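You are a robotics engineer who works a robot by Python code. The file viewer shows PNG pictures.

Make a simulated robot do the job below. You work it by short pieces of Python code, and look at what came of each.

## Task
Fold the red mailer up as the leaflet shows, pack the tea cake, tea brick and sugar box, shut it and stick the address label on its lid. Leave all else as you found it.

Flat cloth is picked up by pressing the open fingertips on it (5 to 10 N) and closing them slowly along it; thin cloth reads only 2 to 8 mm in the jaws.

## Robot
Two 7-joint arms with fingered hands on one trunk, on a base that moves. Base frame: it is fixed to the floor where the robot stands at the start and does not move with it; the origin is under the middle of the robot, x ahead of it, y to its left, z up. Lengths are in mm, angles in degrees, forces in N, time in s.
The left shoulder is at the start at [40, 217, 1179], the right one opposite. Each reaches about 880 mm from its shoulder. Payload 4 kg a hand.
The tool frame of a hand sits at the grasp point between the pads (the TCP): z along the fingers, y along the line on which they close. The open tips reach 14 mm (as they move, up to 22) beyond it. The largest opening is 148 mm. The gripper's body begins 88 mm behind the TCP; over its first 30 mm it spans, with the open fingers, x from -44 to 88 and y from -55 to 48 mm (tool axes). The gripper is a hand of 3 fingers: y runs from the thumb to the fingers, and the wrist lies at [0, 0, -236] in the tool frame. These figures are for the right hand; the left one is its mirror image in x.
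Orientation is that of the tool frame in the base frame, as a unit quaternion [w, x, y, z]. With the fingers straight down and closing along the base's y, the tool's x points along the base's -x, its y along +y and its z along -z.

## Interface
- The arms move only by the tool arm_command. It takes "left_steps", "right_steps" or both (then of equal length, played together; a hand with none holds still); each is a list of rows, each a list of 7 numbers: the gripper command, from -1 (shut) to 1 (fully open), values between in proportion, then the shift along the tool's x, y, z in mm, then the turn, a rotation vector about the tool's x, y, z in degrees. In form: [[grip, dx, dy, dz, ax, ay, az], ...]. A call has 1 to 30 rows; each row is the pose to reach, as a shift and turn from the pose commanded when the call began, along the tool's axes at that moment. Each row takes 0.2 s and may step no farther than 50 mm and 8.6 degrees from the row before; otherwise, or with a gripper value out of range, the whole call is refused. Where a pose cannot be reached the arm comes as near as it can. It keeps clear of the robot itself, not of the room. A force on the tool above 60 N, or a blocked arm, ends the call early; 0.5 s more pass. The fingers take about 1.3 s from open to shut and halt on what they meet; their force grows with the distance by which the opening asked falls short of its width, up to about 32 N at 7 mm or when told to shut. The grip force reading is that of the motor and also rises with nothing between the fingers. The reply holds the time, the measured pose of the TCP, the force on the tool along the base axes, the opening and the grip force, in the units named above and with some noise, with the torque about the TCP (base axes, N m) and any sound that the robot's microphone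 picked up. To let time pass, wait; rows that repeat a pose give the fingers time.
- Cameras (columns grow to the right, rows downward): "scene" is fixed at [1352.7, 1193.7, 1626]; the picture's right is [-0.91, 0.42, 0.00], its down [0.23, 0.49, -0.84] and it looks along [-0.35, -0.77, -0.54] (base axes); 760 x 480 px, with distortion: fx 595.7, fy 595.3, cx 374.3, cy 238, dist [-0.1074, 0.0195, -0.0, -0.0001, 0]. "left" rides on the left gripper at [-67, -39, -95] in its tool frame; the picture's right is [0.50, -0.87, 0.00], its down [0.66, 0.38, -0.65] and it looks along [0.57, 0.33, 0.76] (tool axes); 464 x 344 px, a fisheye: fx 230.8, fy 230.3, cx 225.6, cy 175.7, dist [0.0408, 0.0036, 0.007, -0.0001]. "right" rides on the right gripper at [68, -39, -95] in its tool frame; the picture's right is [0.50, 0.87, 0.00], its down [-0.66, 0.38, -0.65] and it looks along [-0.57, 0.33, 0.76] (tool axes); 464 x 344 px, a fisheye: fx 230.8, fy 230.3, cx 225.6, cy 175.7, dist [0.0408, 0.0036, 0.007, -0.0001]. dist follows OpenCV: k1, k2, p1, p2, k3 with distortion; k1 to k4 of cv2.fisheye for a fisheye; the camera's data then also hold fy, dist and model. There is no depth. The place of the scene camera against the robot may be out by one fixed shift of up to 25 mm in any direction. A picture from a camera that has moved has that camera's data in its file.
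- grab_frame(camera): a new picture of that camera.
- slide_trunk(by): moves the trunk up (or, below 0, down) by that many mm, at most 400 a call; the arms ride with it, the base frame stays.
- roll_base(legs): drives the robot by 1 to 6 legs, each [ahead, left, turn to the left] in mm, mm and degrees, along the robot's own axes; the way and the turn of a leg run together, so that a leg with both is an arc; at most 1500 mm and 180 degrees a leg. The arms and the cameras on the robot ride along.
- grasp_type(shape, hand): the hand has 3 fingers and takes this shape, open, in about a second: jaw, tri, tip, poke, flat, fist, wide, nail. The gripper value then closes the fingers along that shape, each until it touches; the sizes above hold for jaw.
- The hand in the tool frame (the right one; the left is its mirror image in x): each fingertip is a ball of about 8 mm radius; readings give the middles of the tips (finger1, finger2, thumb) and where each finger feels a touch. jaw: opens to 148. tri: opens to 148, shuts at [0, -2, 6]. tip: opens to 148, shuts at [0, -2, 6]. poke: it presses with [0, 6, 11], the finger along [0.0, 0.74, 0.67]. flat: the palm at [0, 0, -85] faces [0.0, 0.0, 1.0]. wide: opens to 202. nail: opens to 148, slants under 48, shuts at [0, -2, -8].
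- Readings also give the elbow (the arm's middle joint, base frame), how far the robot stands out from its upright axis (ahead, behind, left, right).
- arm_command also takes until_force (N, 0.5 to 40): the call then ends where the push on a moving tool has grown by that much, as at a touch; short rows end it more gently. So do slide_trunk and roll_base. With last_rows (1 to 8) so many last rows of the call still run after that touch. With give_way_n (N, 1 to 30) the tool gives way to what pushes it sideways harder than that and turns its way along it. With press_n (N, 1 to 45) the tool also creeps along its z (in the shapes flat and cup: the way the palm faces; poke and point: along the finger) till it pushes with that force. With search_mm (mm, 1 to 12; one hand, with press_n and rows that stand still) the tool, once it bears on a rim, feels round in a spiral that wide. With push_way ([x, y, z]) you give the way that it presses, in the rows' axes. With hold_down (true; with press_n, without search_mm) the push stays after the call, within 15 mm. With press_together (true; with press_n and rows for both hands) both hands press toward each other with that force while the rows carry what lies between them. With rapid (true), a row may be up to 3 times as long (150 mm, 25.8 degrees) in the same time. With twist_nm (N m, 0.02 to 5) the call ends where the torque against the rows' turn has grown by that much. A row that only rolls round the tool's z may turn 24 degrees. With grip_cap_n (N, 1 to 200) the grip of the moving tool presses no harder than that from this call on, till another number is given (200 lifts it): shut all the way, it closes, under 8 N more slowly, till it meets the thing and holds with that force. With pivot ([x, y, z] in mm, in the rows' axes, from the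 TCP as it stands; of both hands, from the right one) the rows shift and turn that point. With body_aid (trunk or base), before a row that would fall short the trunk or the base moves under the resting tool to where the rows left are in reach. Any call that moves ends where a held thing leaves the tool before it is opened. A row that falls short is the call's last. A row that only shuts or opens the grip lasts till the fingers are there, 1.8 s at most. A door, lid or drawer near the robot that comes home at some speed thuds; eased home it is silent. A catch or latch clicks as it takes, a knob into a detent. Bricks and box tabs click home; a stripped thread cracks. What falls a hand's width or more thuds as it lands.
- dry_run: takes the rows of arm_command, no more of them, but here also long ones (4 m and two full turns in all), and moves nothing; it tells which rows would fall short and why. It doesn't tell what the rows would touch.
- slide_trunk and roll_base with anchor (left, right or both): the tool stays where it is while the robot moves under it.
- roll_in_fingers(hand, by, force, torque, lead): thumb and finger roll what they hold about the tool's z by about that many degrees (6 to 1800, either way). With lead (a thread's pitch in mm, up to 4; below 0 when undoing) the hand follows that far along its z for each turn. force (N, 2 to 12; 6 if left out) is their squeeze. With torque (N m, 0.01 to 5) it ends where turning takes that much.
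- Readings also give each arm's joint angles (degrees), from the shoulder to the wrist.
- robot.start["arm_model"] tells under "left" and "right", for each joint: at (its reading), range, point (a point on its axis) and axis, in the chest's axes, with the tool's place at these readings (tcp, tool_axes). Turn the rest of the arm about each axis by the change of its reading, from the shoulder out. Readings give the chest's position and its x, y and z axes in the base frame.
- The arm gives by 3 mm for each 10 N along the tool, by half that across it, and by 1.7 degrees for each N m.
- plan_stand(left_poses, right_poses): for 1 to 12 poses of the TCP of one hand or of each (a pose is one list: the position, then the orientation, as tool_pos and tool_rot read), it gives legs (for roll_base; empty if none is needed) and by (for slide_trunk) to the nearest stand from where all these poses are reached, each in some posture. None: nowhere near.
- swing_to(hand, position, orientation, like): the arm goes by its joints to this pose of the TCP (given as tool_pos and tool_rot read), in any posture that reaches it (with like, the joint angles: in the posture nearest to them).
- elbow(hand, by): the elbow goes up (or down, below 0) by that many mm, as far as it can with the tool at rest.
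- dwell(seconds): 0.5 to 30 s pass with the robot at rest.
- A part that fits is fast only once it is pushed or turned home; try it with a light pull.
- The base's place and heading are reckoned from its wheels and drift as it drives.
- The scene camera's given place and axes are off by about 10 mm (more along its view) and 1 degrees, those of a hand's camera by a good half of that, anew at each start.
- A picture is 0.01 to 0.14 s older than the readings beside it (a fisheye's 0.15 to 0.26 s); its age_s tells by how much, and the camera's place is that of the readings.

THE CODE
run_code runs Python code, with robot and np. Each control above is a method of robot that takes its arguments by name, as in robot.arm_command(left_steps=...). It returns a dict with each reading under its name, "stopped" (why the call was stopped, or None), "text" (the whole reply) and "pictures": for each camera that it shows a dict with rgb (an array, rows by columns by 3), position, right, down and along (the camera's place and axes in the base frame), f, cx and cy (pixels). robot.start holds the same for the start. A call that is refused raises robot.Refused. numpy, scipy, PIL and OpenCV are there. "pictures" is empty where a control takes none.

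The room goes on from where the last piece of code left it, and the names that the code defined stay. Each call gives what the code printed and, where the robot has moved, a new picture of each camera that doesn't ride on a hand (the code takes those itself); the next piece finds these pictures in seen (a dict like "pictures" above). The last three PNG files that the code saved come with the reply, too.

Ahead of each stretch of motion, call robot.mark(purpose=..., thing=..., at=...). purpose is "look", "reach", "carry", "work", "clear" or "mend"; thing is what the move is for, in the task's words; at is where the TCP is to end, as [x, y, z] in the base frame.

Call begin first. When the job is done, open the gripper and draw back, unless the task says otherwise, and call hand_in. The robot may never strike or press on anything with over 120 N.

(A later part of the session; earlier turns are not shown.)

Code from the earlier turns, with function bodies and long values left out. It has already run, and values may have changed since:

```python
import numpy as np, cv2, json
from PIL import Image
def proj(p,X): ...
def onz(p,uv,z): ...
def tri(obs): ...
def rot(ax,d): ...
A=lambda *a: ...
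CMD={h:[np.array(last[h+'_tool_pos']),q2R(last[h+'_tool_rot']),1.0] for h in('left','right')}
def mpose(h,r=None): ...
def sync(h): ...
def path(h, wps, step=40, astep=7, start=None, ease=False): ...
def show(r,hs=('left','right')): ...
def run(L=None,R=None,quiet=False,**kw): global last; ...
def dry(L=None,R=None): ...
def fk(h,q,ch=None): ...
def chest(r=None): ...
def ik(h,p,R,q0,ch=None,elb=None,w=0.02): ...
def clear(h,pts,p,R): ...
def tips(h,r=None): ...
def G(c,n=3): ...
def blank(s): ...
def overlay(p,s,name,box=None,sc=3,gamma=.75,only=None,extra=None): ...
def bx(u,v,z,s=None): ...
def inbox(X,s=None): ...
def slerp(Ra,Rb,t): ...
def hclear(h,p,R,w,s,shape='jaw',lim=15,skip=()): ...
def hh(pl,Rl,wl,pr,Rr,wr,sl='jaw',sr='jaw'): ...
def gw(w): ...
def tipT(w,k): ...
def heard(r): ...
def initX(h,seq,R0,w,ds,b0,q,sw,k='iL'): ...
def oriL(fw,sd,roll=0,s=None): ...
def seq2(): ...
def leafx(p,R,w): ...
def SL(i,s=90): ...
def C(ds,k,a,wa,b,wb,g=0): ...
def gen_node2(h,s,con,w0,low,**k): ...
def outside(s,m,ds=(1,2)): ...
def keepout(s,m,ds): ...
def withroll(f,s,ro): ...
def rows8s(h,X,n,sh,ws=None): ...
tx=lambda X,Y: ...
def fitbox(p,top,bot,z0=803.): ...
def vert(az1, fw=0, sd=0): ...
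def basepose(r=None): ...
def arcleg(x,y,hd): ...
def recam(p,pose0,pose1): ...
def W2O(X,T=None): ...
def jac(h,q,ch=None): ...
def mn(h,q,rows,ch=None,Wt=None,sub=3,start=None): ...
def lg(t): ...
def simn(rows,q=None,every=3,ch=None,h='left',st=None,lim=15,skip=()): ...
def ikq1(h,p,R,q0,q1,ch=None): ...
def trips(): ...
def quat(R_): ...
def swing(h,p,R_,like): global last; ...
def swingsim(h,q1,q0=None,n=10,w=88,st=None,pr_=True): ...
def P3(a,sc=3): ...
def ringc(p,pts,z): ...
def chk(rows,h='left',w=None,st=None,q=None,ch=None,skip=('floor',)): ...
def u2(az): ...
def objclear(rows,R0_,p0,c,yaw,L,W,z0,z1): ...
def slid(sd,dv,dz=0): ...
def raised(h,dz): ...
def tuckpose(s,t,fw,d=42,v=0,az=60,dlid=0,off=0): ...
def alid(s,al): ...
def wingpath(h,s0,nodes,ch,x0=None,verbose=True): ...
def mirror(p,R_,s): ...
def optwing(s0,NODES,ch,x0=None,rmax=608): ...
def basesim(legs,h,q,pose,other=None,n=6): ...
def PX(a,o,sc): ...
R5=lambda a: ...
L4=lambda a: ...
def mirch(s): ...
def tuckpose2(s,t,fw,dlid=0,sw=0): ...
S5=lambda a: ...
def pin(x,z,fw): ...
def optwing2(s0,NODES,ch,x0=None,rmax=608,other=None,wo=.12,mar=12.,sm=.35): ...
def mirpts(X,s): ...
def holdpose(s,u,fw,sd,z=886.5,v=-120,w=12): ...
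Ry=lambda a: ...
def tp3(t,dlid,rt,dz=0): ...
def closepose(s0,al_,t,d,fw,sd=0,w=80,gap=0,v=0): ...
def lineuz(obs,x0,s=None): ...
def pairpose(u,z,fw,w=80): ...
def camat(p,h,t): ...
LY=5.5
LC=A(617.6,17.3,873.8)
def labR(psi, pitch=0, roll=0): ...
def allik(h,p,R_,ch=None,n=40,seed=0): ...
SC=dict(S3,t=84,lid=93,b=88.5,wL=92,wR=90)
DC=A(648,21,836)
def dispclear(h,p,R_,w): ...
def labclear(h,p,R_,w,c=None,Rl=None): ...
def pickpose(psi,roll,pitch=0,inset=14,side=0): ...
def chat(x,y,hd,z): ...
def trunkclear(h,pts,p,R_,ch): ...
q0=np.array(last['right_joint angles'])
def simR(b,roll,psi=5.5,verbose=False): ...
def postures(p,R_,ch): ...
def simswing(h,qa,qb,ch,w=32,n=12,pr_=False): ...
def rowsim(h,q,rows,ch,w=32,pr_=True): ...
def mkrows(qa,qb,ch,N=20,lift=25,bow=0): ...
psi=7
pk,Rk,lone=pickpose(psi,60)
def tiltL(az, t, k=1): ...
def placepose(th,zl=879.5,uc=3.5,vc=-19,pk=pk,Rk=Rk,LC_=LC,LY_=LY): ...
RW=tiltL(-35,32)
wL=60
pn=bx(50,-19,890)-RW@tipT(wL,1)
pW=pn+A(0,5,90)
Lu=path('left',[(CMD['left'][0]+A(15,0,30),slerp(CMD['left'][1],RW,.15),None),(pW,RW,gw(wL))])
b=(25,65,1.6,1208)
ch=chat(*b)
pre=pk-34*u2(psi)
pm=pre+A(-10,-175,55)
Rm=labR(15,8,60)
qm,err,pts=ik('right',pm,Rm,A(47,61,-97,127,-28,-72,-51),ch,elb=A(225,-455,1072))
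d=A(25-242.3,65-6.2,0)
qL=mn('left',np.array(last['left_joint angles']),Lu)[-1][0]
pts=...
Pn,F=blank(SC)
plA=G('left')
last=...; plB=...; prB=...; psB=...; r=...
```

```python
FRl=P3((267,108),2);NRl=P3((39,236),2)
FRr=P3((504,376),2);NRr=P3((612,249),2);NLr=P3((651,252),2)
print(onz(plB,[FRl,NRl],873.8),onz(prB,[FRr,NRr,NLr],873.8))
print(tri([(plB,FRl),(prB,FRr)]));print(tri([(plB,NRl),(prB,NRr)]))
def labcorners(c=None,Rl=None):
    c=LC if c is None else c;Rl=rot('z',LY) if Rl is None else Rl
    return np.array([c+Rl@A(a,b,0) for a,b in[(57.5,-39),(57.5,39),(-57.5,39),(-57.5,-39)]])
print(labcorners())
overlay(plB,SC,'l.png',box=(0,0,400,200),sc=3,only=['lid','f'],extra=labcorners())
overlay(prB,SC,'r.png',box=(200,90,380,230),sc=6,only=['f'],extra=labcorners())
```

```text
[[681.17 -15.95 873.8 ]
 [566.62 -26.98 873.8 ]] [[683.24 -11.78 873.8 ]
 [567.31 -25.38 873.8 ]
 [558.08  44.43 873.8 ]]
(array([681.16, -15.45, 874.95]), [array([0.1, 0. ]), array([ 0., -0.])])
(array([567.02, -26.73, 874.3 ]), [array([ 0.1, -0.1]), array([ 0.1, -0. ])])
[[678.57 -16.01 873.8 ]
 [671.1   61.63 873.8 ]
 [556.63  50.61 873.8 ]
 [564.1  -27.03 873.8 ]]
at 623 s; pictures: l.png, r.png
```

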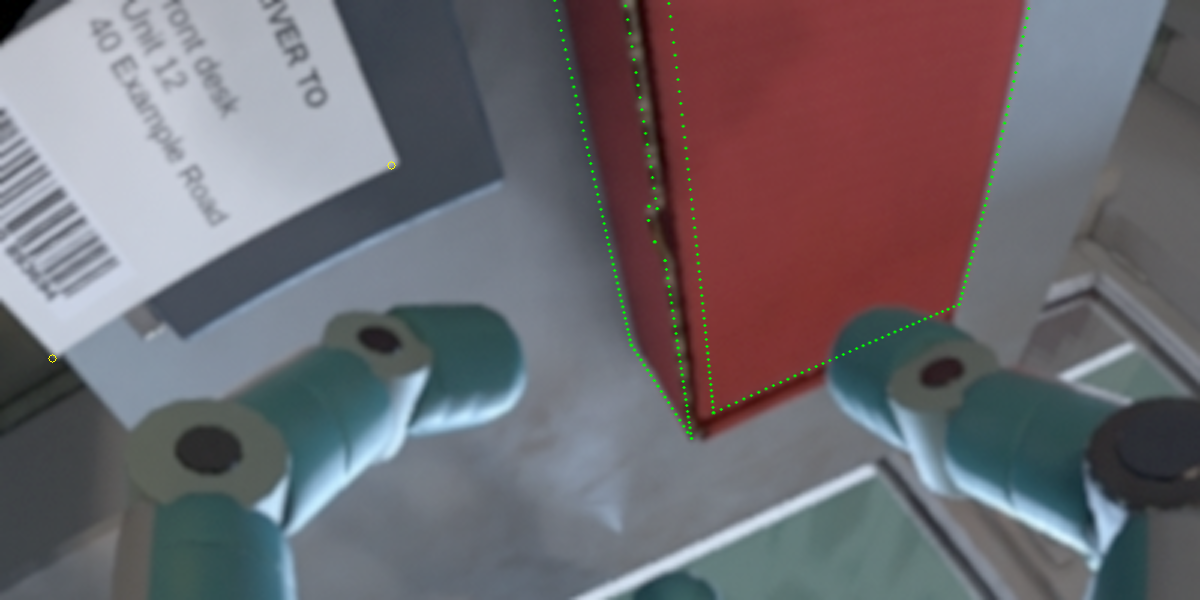

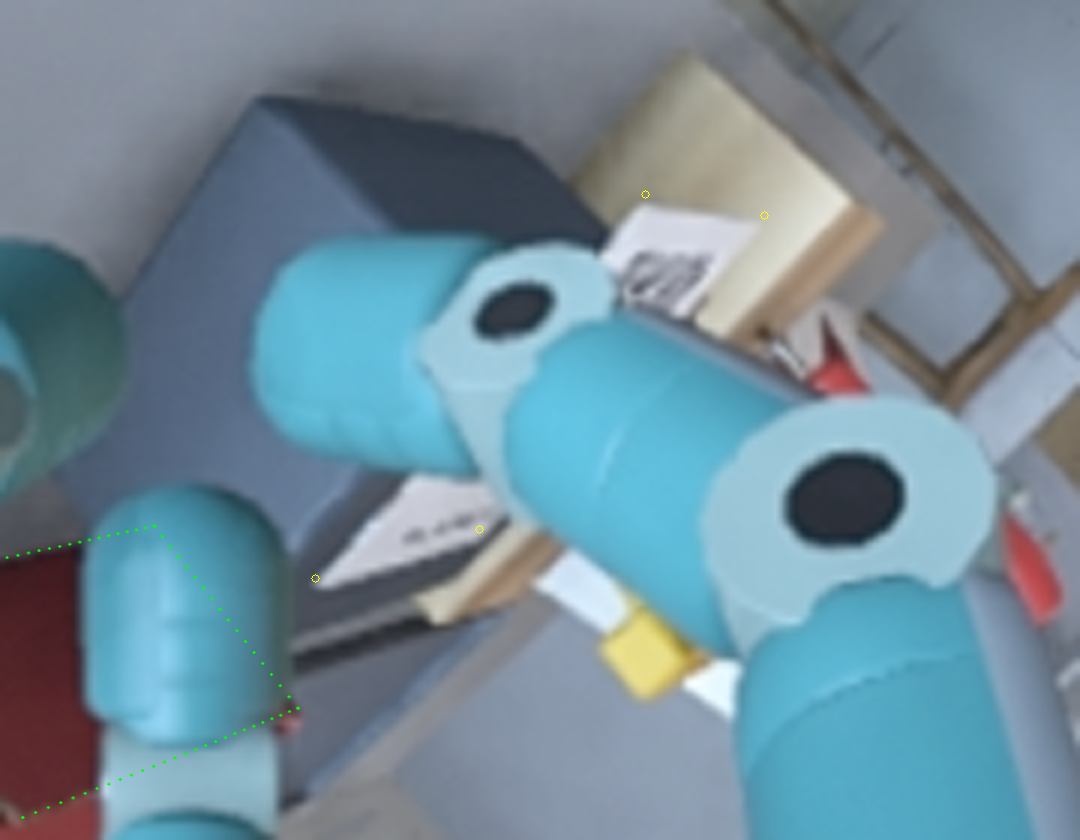

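```python
LC=A(620.3,17.7,874.4);DC=DC+A(2.7,.3,0);LY=5.6
pk,Rk,lone=pickpose(psi,60);pre=pk-34*u2(psi);pm=pre+A(-10,-175,55)
ch=chest();q0=np.array(last['right_joint angles'])
qm,err,pts=ik('right',pm,Rm,A(48,64,-97,128,-29,-70,-50),ch,elb=A(225,-455,1072));w_=simswing('right',q0,qm,ch,w=15);print(qm.round(),err,pts[3].round(),w_)
assert min(w_[k] for k in('win','disp','tab','lab'))>25
robot.mark(purpose='reach',thing='address label',at=pk.tolist())
r=swing('right',pm,Rm,qm);print(r['text'][:300])
prC=G('right');Image.fromarray(prC['rgb']).resize((464*2,344*2),Image.BICUBIC).save('r.png')
```

```text
[ 49.  64. -97. 127. -29. -69. -51.] 0.019977732218290006 [ 217. -462. 1081.] {'win': 30, 'disp': 40, 'tab': 47, 'lab': 55, 'trunk': 103, 'off': -91, 'z': 873}
t 626.9 stopped: None
  right [ 529.8 -167.3  925.7] err [ 0.01 -1.18 -0.9 ] aerr 0.3 F [-0.2, -0.9, 0.3] w 14.2 gf 0.1 elb [212.7, -460.0, 1080.1] q [47, 64, -95, 128, -29, -69, -52]
  extra {'stops so far': 2}
clock: 626.9
left_tool_pos: [699.7, -26.4, 1001.2]
left_tool_rot: [0.012, 0.811, -0.518, 0.272]
left_wrist_force: [0.4, -0.3, 0.0]
left_wrist_torque: [0.01, -0.01, 0.01]
left_width: 59.9
left_gripper_force: 0.1
left_shape: jaw
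left_fingertips: [[-33.1, 19.2, 5.9], [32.2, 19.3, 6.5], [-0.4, -38.1, 6.
at 627 s; pictures: scene, r.png
```

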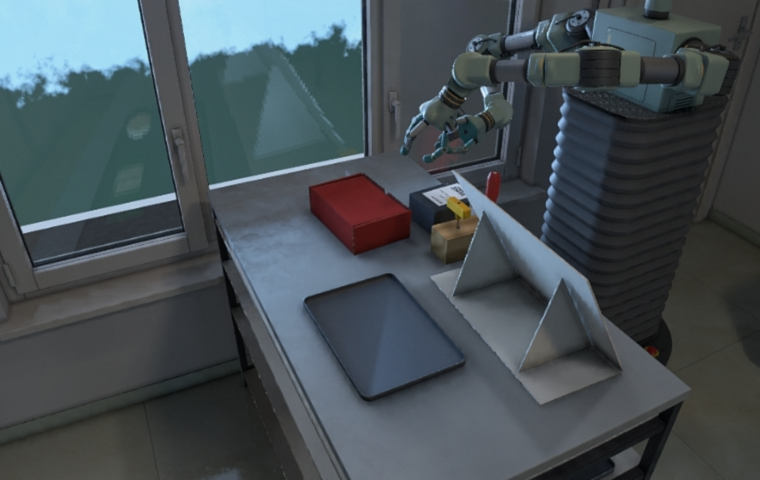

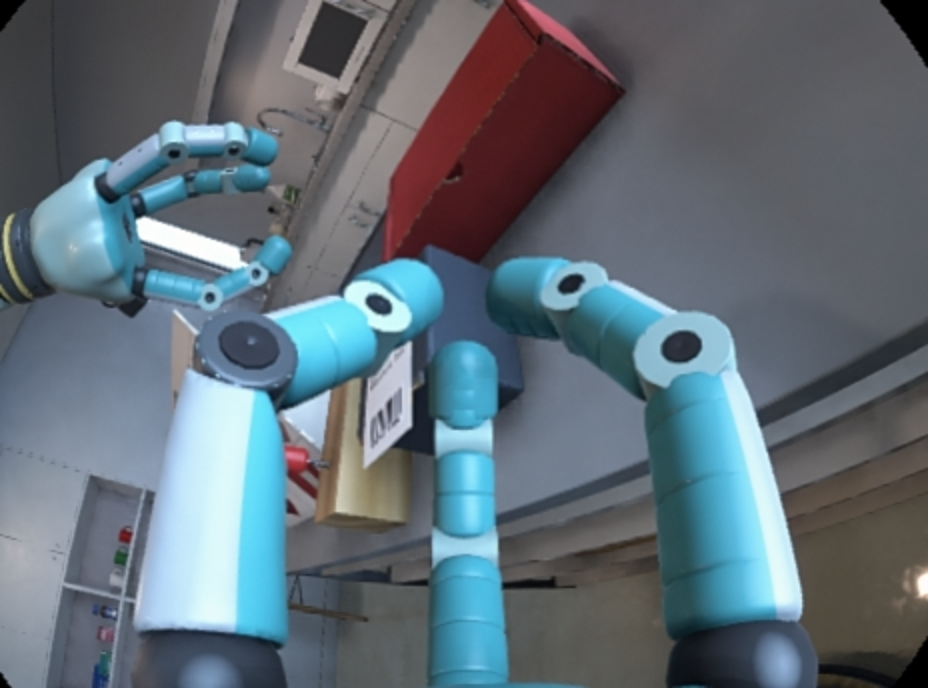

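```python
print(proj(prC,labcorners())*2+.5)
Rr=path('right',[(pre+A(-3,-25,6),slerp(Rm,Rk,.9),gw(36)),(pre,Rk,gw(36),2)],step=35)
print(rowsim('right',np.array(last['right_joint angles']),Rr,chest(),w=36,pr_=False))
rd=dry(R=Rr+[(pk,Rk,gw(36))])
```

```text
[[413.54 286.24]
 [371.54 344.08]
 [362.73 471.02]
 [411.61 426.31]]
({'win': 53, 'disp': 42, 'tab': 40, 'lab': 14, 'trunk': 24, 'sd': 160}, array([ 35.17,  28.15, -90.37, 108.82, -27.61, -94.71, -53.86]))
every row is in reach
right fingertips at the last pose, as now bent (base frame): [[581.0, 1.0, 864.0], [578.0, 28.0, 864.0], [579.0, 14.0, 888.0]]
at 627 s; pictures: scene
```

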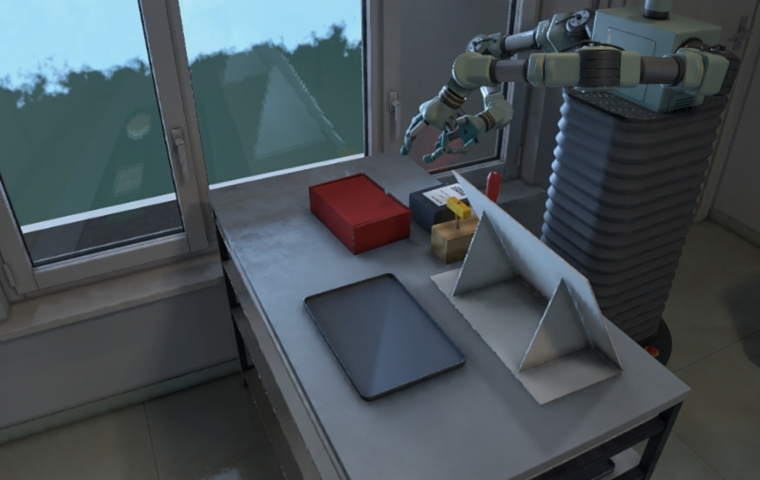

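```python
r=run(R=Rr,grip_cap_n=9)
prD=G('right');plD=G('left')
overlay(prD,SC,'r.png',box=(100,60,364,300),sc=4,only=['f'],extra=labcorners())
Image.fromarray(plD['rgb']).resize((464*2,344*2),Image.BICUBIC).save('l.png')
print(tips('right'))
```

```text
t 629.0 stopped: None
  right [539.9   7.9 870.6] err [ 0.11 -0.98 -1.  ] aerr 0.3 F [-0.6, -0.5, -0.2] w 35.3 gf 0.0 elb [267.0, -288.1, 929.9] q [34, 28, -89, 110, -28, -94, -55]
  extra {"right joints allow a turn about the tool's z of": [160.0, -190.0], 'stops so far': 2}
[[548.35 -12.65 857.39]
 [543.24  30.45 856.69]
 [546.02   8.52 897.69]]
at 629 s; pictures: scene, r.png, l.png
```

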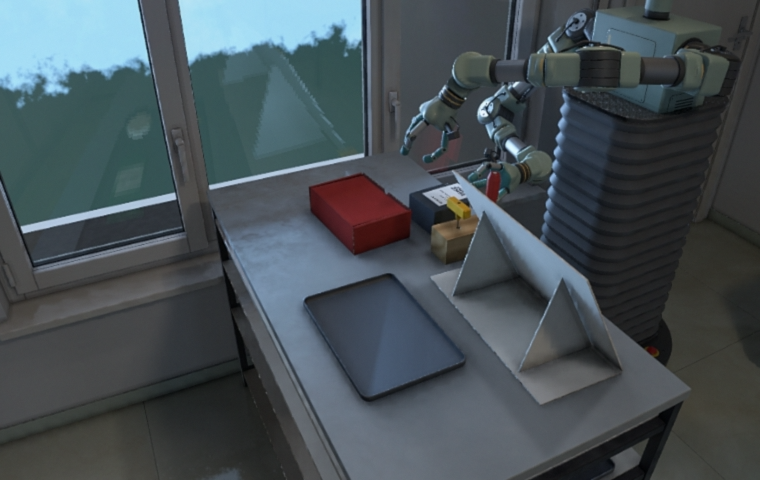

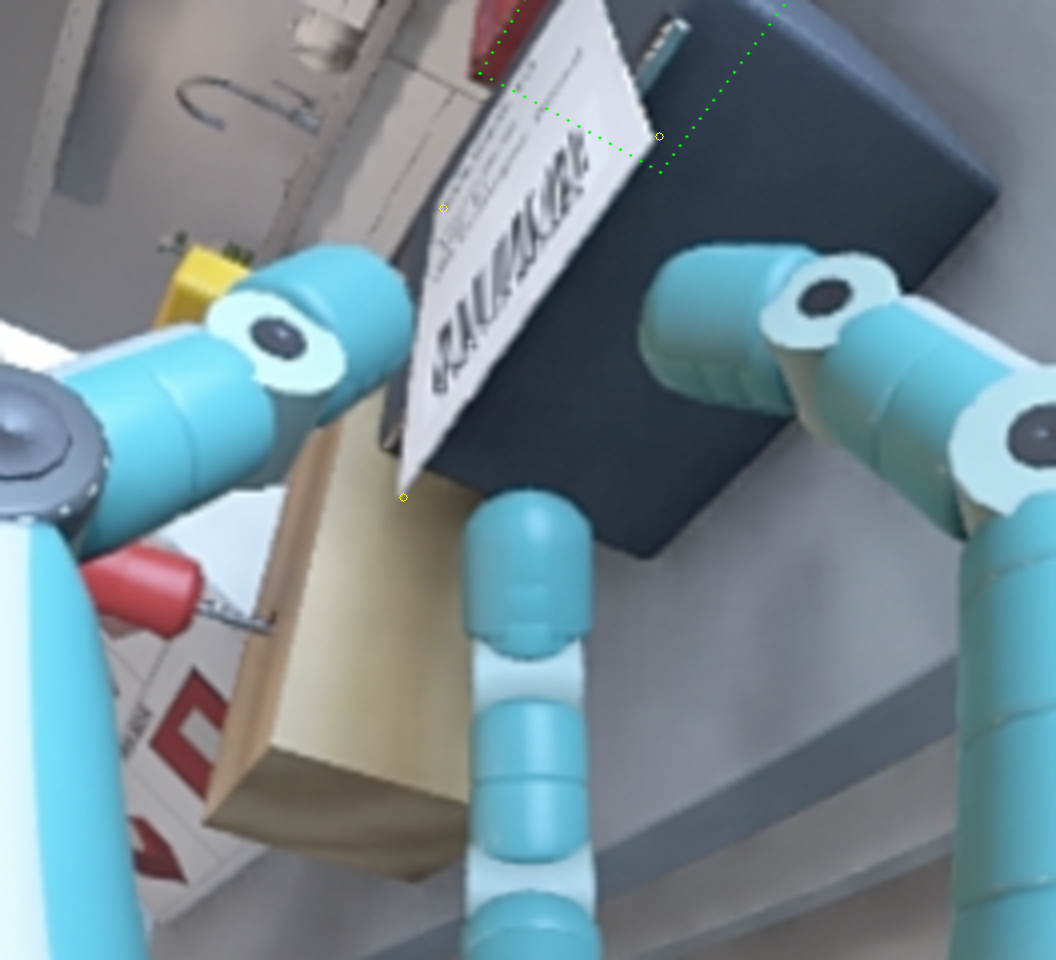

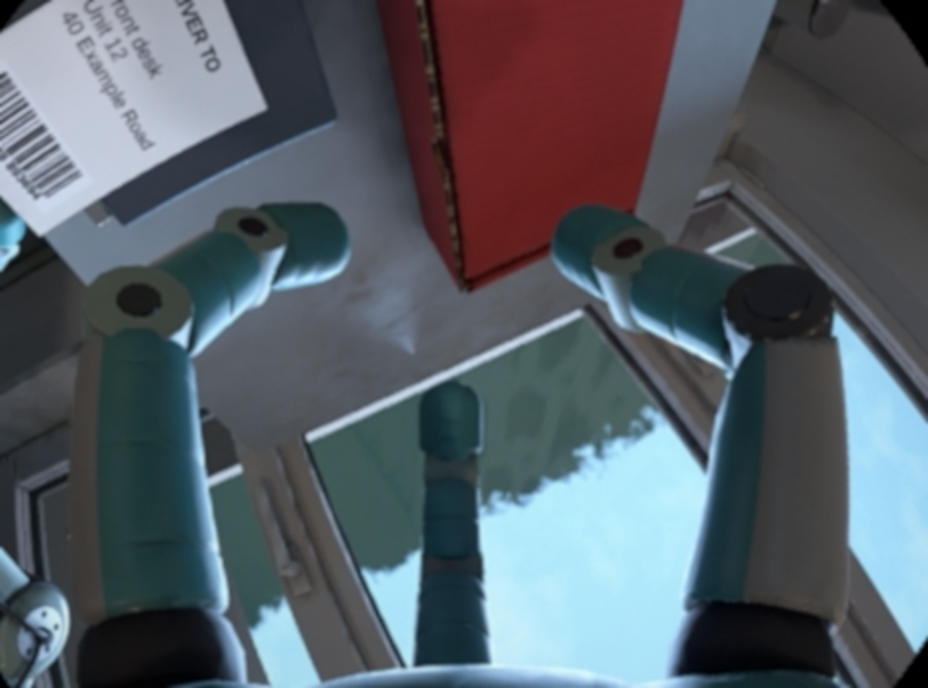

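```python
pk2=pk+A(0,.8,.6)
r=run(R=path('right',[(pk2,Rk,gw(27),4),(pk2,Rk,gw(27))]),until_force=4)
print(tips('right'))
if not r['stopped']:
    r=run(R=[(pk2,Rk,-1),(pk2,Rk,-1)],grip_cap_n=9)
    print(tips('right'));print({k:v for k,v in r.items() if 'touch' in k})
prE=G('right');plE=G('left')
overlay(prE,SC,'r.png',box=(100,20,364,260),sc=4,only=['f'],extra=labcorners())
overlay(plE,SC,'l.png',box=(0,0,232,172),sc=4,only=['f'],extra=labcorners())
```

```text
t 630.9 stopped: None
  right [573.6  14.4 873.7] err [0.07 0.58 1.5 ] aerr 0.2 F [0.0, 0.4, 0.2] w 27.2 gf 0.1 elb [280.7, -278.6, 936.4] q [37, 27, -88, 105, -27, -90, -55]
  extra {"right joints allow a turn about the tool's z of": [180.0, -180.0], 'stops so far': 2}
[[581.16  -4.36 863.74]
 [577.07  33.52 862.86]
 [579.63  14.55 895.1 ]]
t 633.6 stopped: None
  right [574.7  14.  871.8] err [ 1.17  0.18 -0.4 ] aerr 0.5 F [1.0, -0.4, -0.8] w 2.6 gf 9.0 elb [281.4, -281.3, 938.6] q [37, 27, -88, 105, -27, -90, -55]
  extra {'left_mean force': [-0.13, -0.19, 0.0], 'right_mean force': [0.39, -0.02, -0.16], 'right_touch': [[2.8, 1.8, 10.0], [-4.8, 2.3, 10.3], [0.8, -3.9, 4.8]], "right joints allow a turn about the tool's z of": [180.0, -180.0], 'stops so far': 2}
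[[581.56   9.38 866.26]
 [578.66  20.31 866.97]
 [579.03  14.41 879.07]]
{'right_touch': [[2.8, 1.8, 10.0], [-4.8, 2.3, 10.3], [0.8, -3.9, 4.8]]}
at 634 s; pictures: scene, r.png, l.png
```

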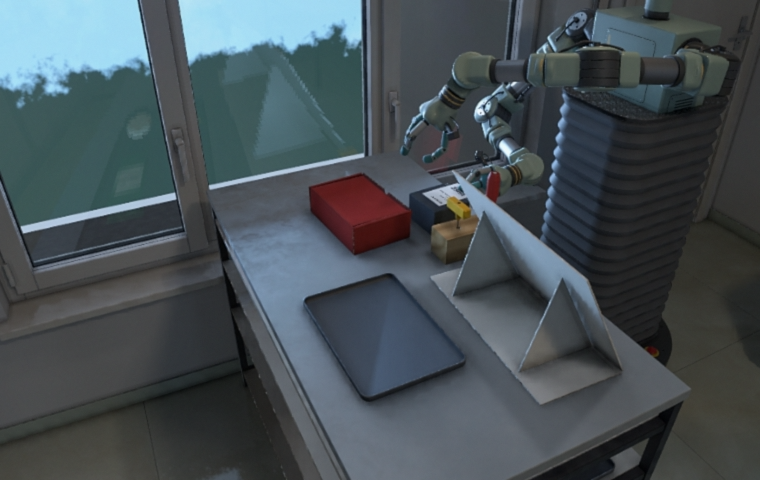

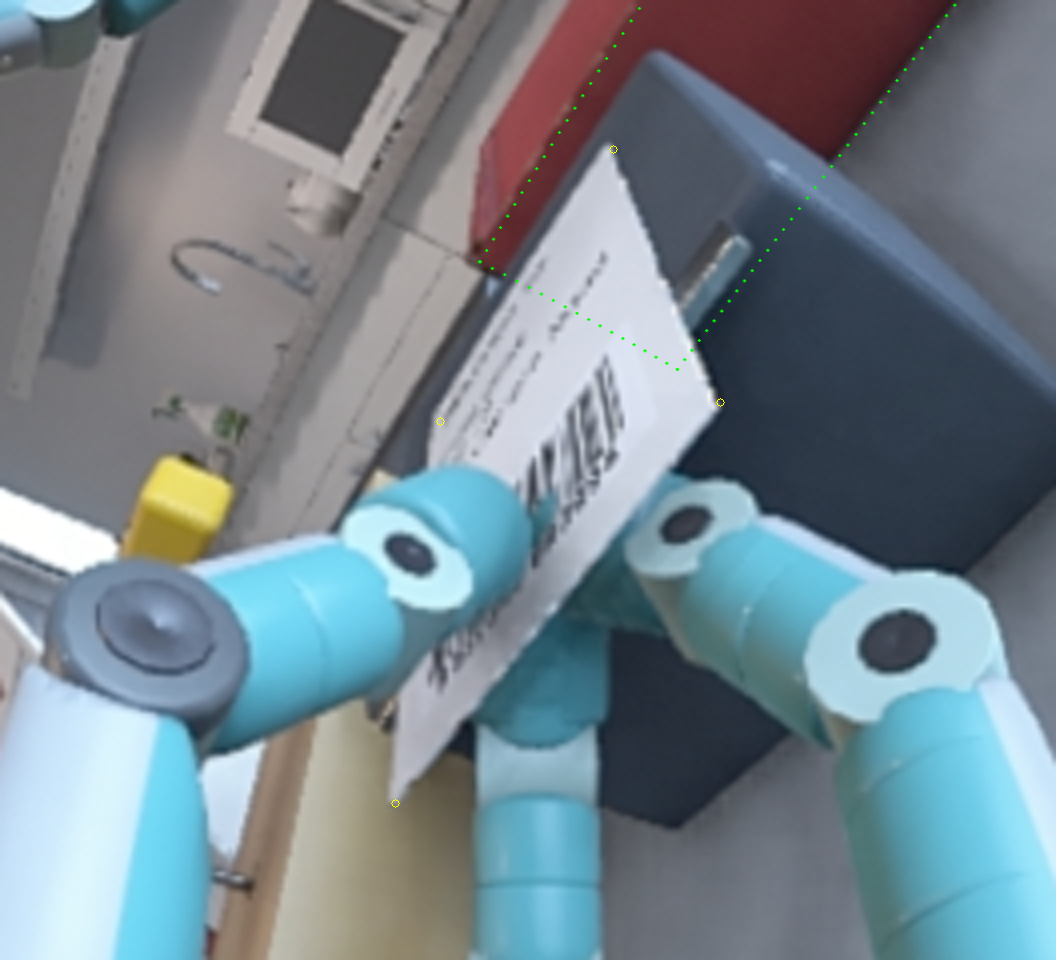

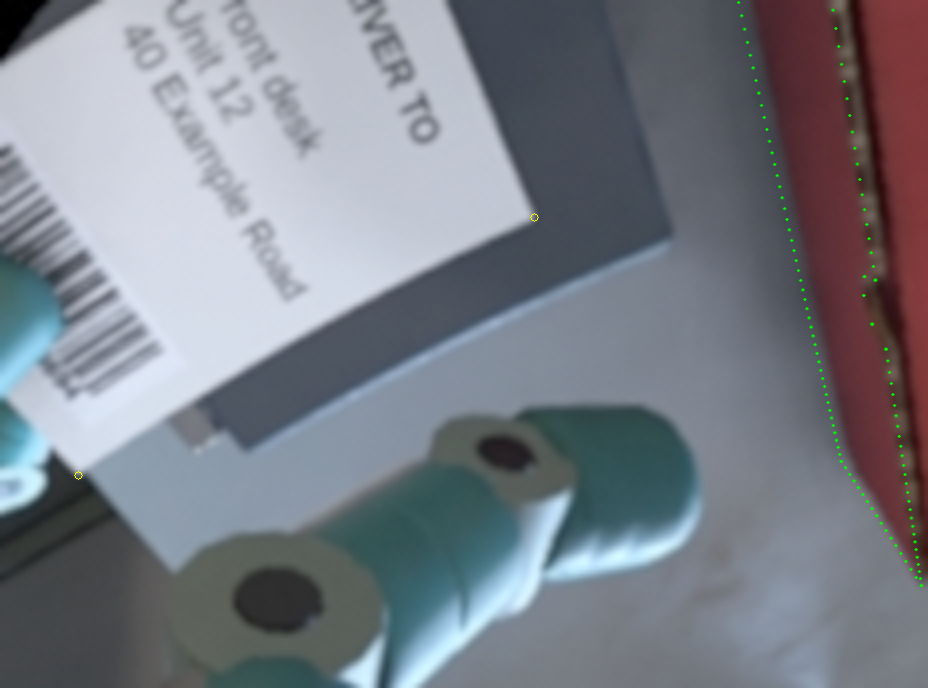

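```python
pG,RG=mpose('right');LabT=(RG.T@(LC-pG),RG.T@rot('z',LY))
robot.mark(purpose='carry',thing='address label',at=placepose(16)[0].tolist())
p1=pk2-14*u2(LY)+A(0,0,22)
r=run(R=path('right',[(p1,Rk,-1,7)]),until_force=7)
print(tips('right'));print(r['text'][:200],{k:v for k,v in r.items() if 'touch' in k or 'sound' in k})
def labnow():
    p,R_=mpose('right');return p+R_@LabT[0],R_@LabT[1]
prF=G('right');plF=G('left')
overlay(prF,SC,'r.png',box=(100,20,364,260),sc=4,only=['f'],extra=labcorners(*labnow()))
overlay(plF,SC,'l.png',box=(0,0,232,172),sc=4,only=['f'],extra=labcorners(*labnow()))
```

```text
!! {'stopped in row 4 (right hand)': "the force on the tool changed by as much as was asked; the commanded pose now lies on the row's line, as far along as the tool got"} 
t 634.9 stopped: stopped in row 4 (right hand): the force on the tool changed by as much as was asked; the commanded pose now lies on the row's line, as far along as the tool got
  right [571.4  14.4 874.2] err [ 11.8    1.95 -20.  ] aerr 0.7 F [-0.2, -0.5, -5.2] w 2.2 gf 9.8 elb [279.8, -279.2, 937.4] q [37, 27, -88, 106, -26, -91, -56]
  extra {'right_touch': [[2.4, 5.1, 10.6], [-3.6, 5.3, 10.5], [0.2, 0.4, 4.2]], "right joints allow a turn about the tool's z of": [170.0, -180.0], 'stops so far': 2, 'stopped in row 4 (right hand)': "the force on the tool changed by as much as was asked; the commanded pose now lies on the row's line, as far along as the tool got"}
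[[577.51   9.85 866.08]
 [576.47  20.81 866.  ]
 [575.1   15.1  879.86]]
clock: 634.9
left_tool_pos: [699.1, -26.6, 1001.7]
left_tool_rot: [0.011, 0.811, -0.518, 0.272]
left_wrist_force: [0.8, 0.0, 0.2]
left_wrist_torque: [-0.01, 0.04, 0.01]
left_width: 59.9
left_gripper_f {'right_touch': [[2.4, 5.1, 10.6], [-3.6, 5.3, 10.5], [0.2, 0.4, 4.2]]}
at 635 s; pictures: scene, r.png, l.png
```

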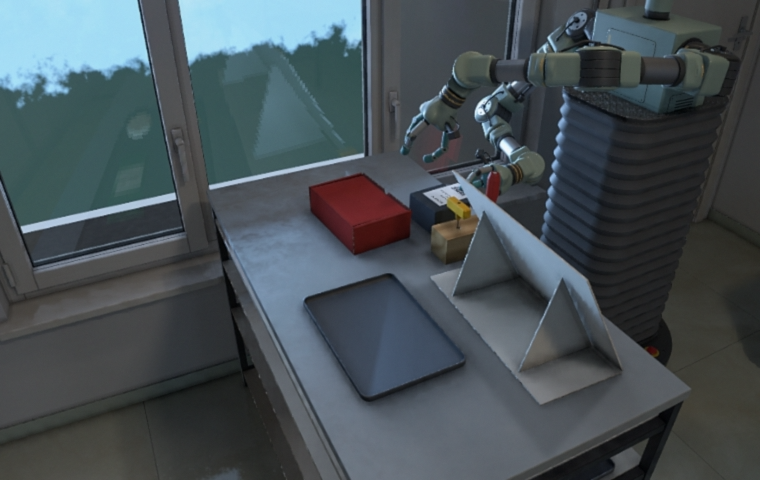

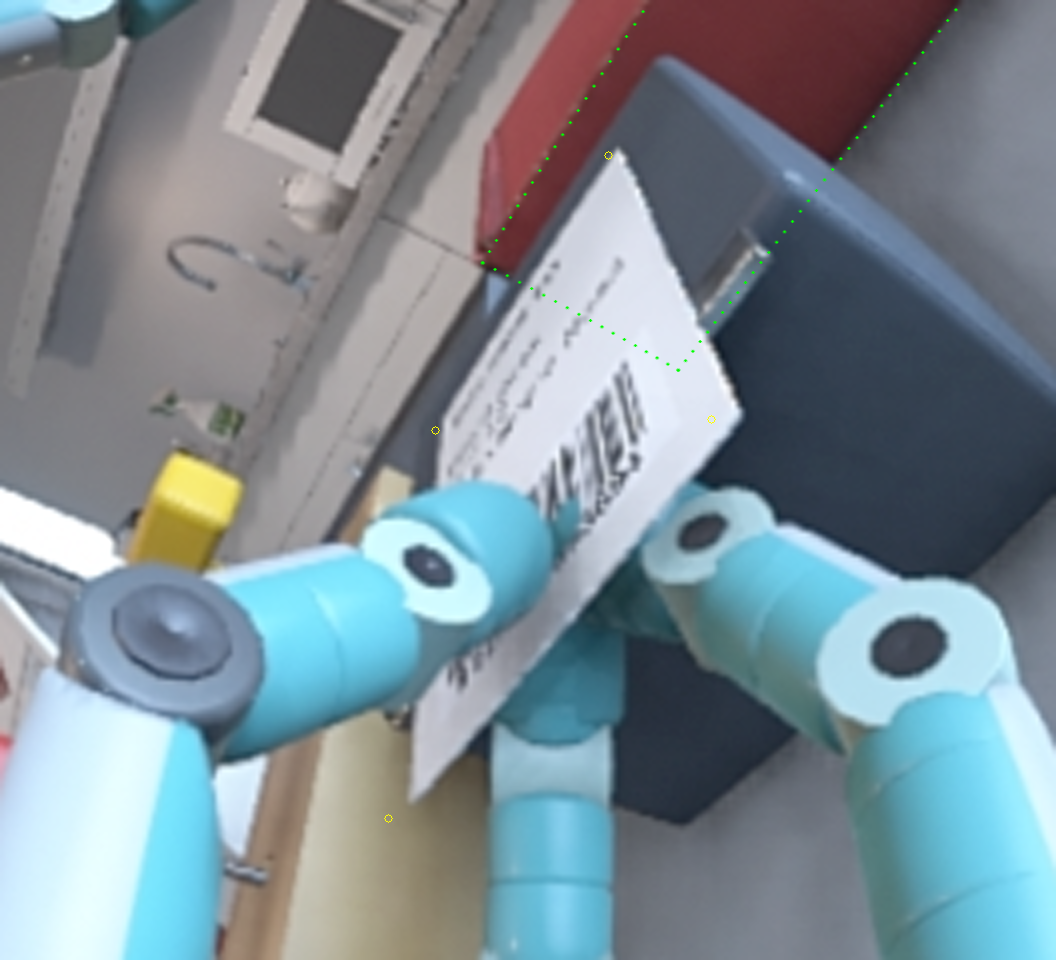

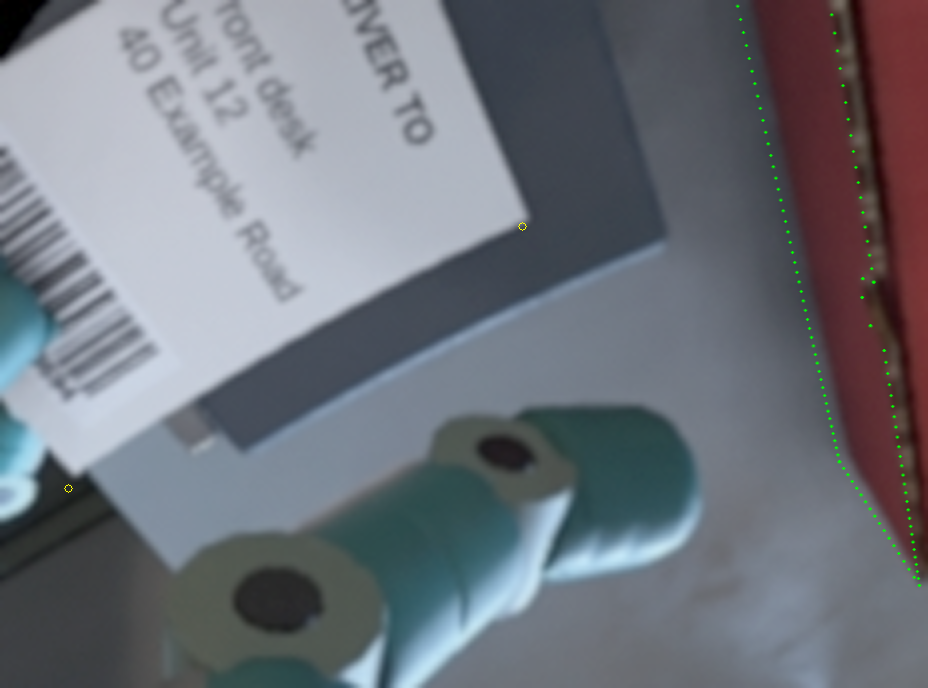

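```python
pa,Ra_,_=CMD['right']
robot.mark(purpose='work',thing='address label',at=(pa-6*u2(LY)+A(0,0,-2)).tolist())
r=run(R=[(pa+A(1,0,-2.2),Ra_,-1),(pa+A(1,0,-2.2),Ra_,-1),(pa-2*u2(LY)+A(0,0,-2.2),Ra_,-1),(pa-5*u2(LY)+A(0,0,-2.2),Ra_,-1)],grip_cap_n=16)
print(tips('right'));print(r['right_wrist_torque'])
prF=G('right');plF=G('left')
overlay(prF,SC,'r.png',box=(100,20,364,260),sc=4,only=['f'],extra=labcorners())
overlay(plF,SC,'l.png',box=(0,0,232,172),sc=4,only=['f'],extra=labcorners())
```

```text
t 636.0 stopped: None
  right [571.4  14.2 873.3] err [4.98 0.29 1.3 ] aerr 0.4 F [6.4, 2.4, 1.0] w 1.8 gf 15.9 elb [277.8, -287.1, 935.5] q [37, 27, -88, 106, -27, -91, -56]
  extra {'right_touch': [None, None, [-0.4, -1.9, 5.3]], "right joints allow a turn about the tool's z of": [170.0, -180.0], 'stops so far': 2}
[[576.61  10.67 866.89]
 [577.4   21.03 866.84]
 [576.79  14.97 880.47]]
[-0.02, 0.13, -0.02]
at 636 s; pictures: scene, r.png, l.png
```

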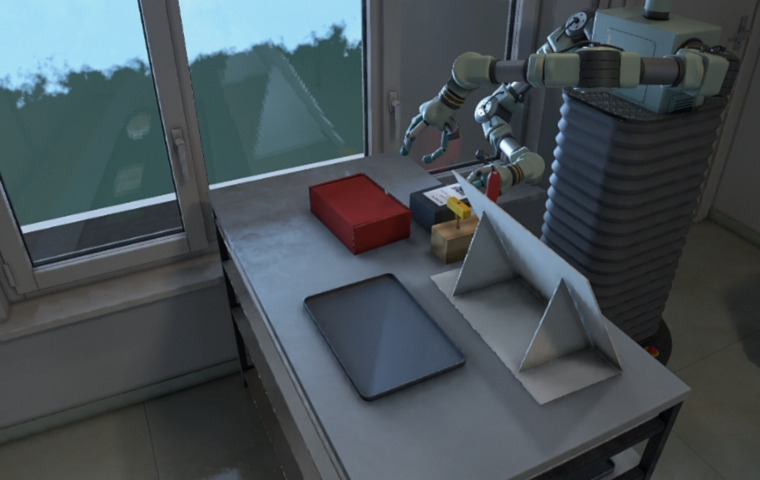

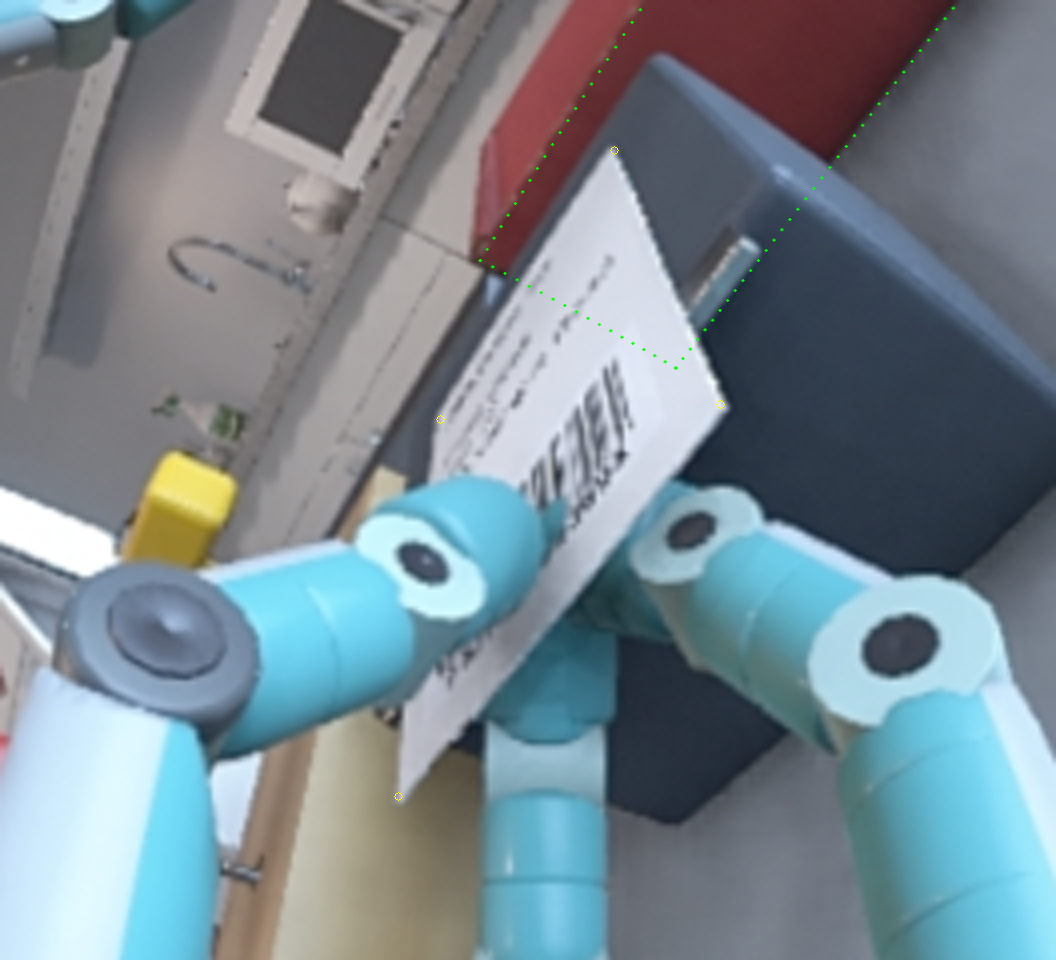

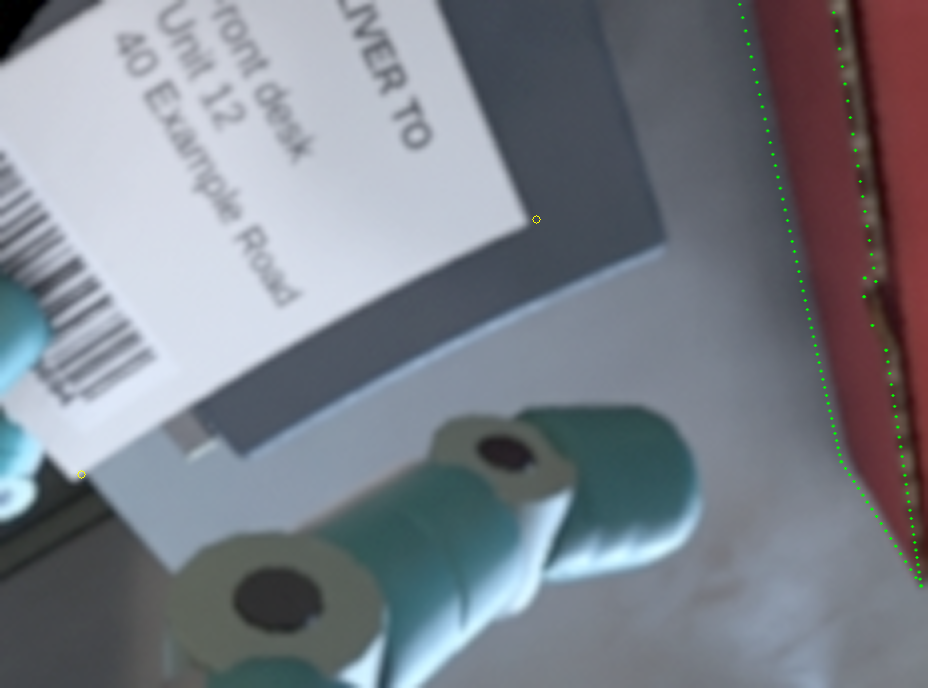

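```python
r=robot.dwell(seconds=1);last=r;heard(r);show(r,('right',));print(r['right_wrist_torque'],tips('right'))
prG=G('right');plG=G('left');psG=G('scene')
def crop(p,box,sc,g=.7):
    x0,y0,x1,y1=box;return cv2.resize((255*(p['rgb'][y0:y1,x0:x1]/255.)**g).astype(np.uint8),None,fx=sc,fy=sc,interpolation=cv2.INTER_CUBIC)
Image.fromarray(np.hstack([crop(psB,(400,165,490,245),8),crop(psG,(400,165,490,245),8)])).save('s.png')
Image.fromarray(np.hstack([crop(prE,(190,20,400,240),3),crop(prG,(190,20,400,240),3)])).save('r.png')
Image.fromarray(np.vstack([crop(plE,(0,0,250,150),4),crop(plG,(0,0,250,150),4)])).save('l.png')
```

```text
t 637.0 stopped: None
  right [569.8  14.  873.7] err [3.38 0.09 1.7 ] aerr 0.6 F [6.7, 3.4, 0.0] w 1.4 gf 16.1 elb [277.6, -281.1, 940.1] q [36, 27, -88, 106, -27, -91, -56]
  extra {'left_mean force': [-0.03, -0.02, -0.33], 'right_mean force': [6.44, 3.26, -0.14], 'right_touch': [None, None, [-0.3, -1.6, 4.8]], 'stops so far': 2}
[-0.04, 0.02, 0.03] [[575.23   9.68 870.02]
 [574.22  20.93 869.35]
 [575.16  14.77 880.89]]
at 637 s; pictures: scene, s.png, r.png, l.png
```

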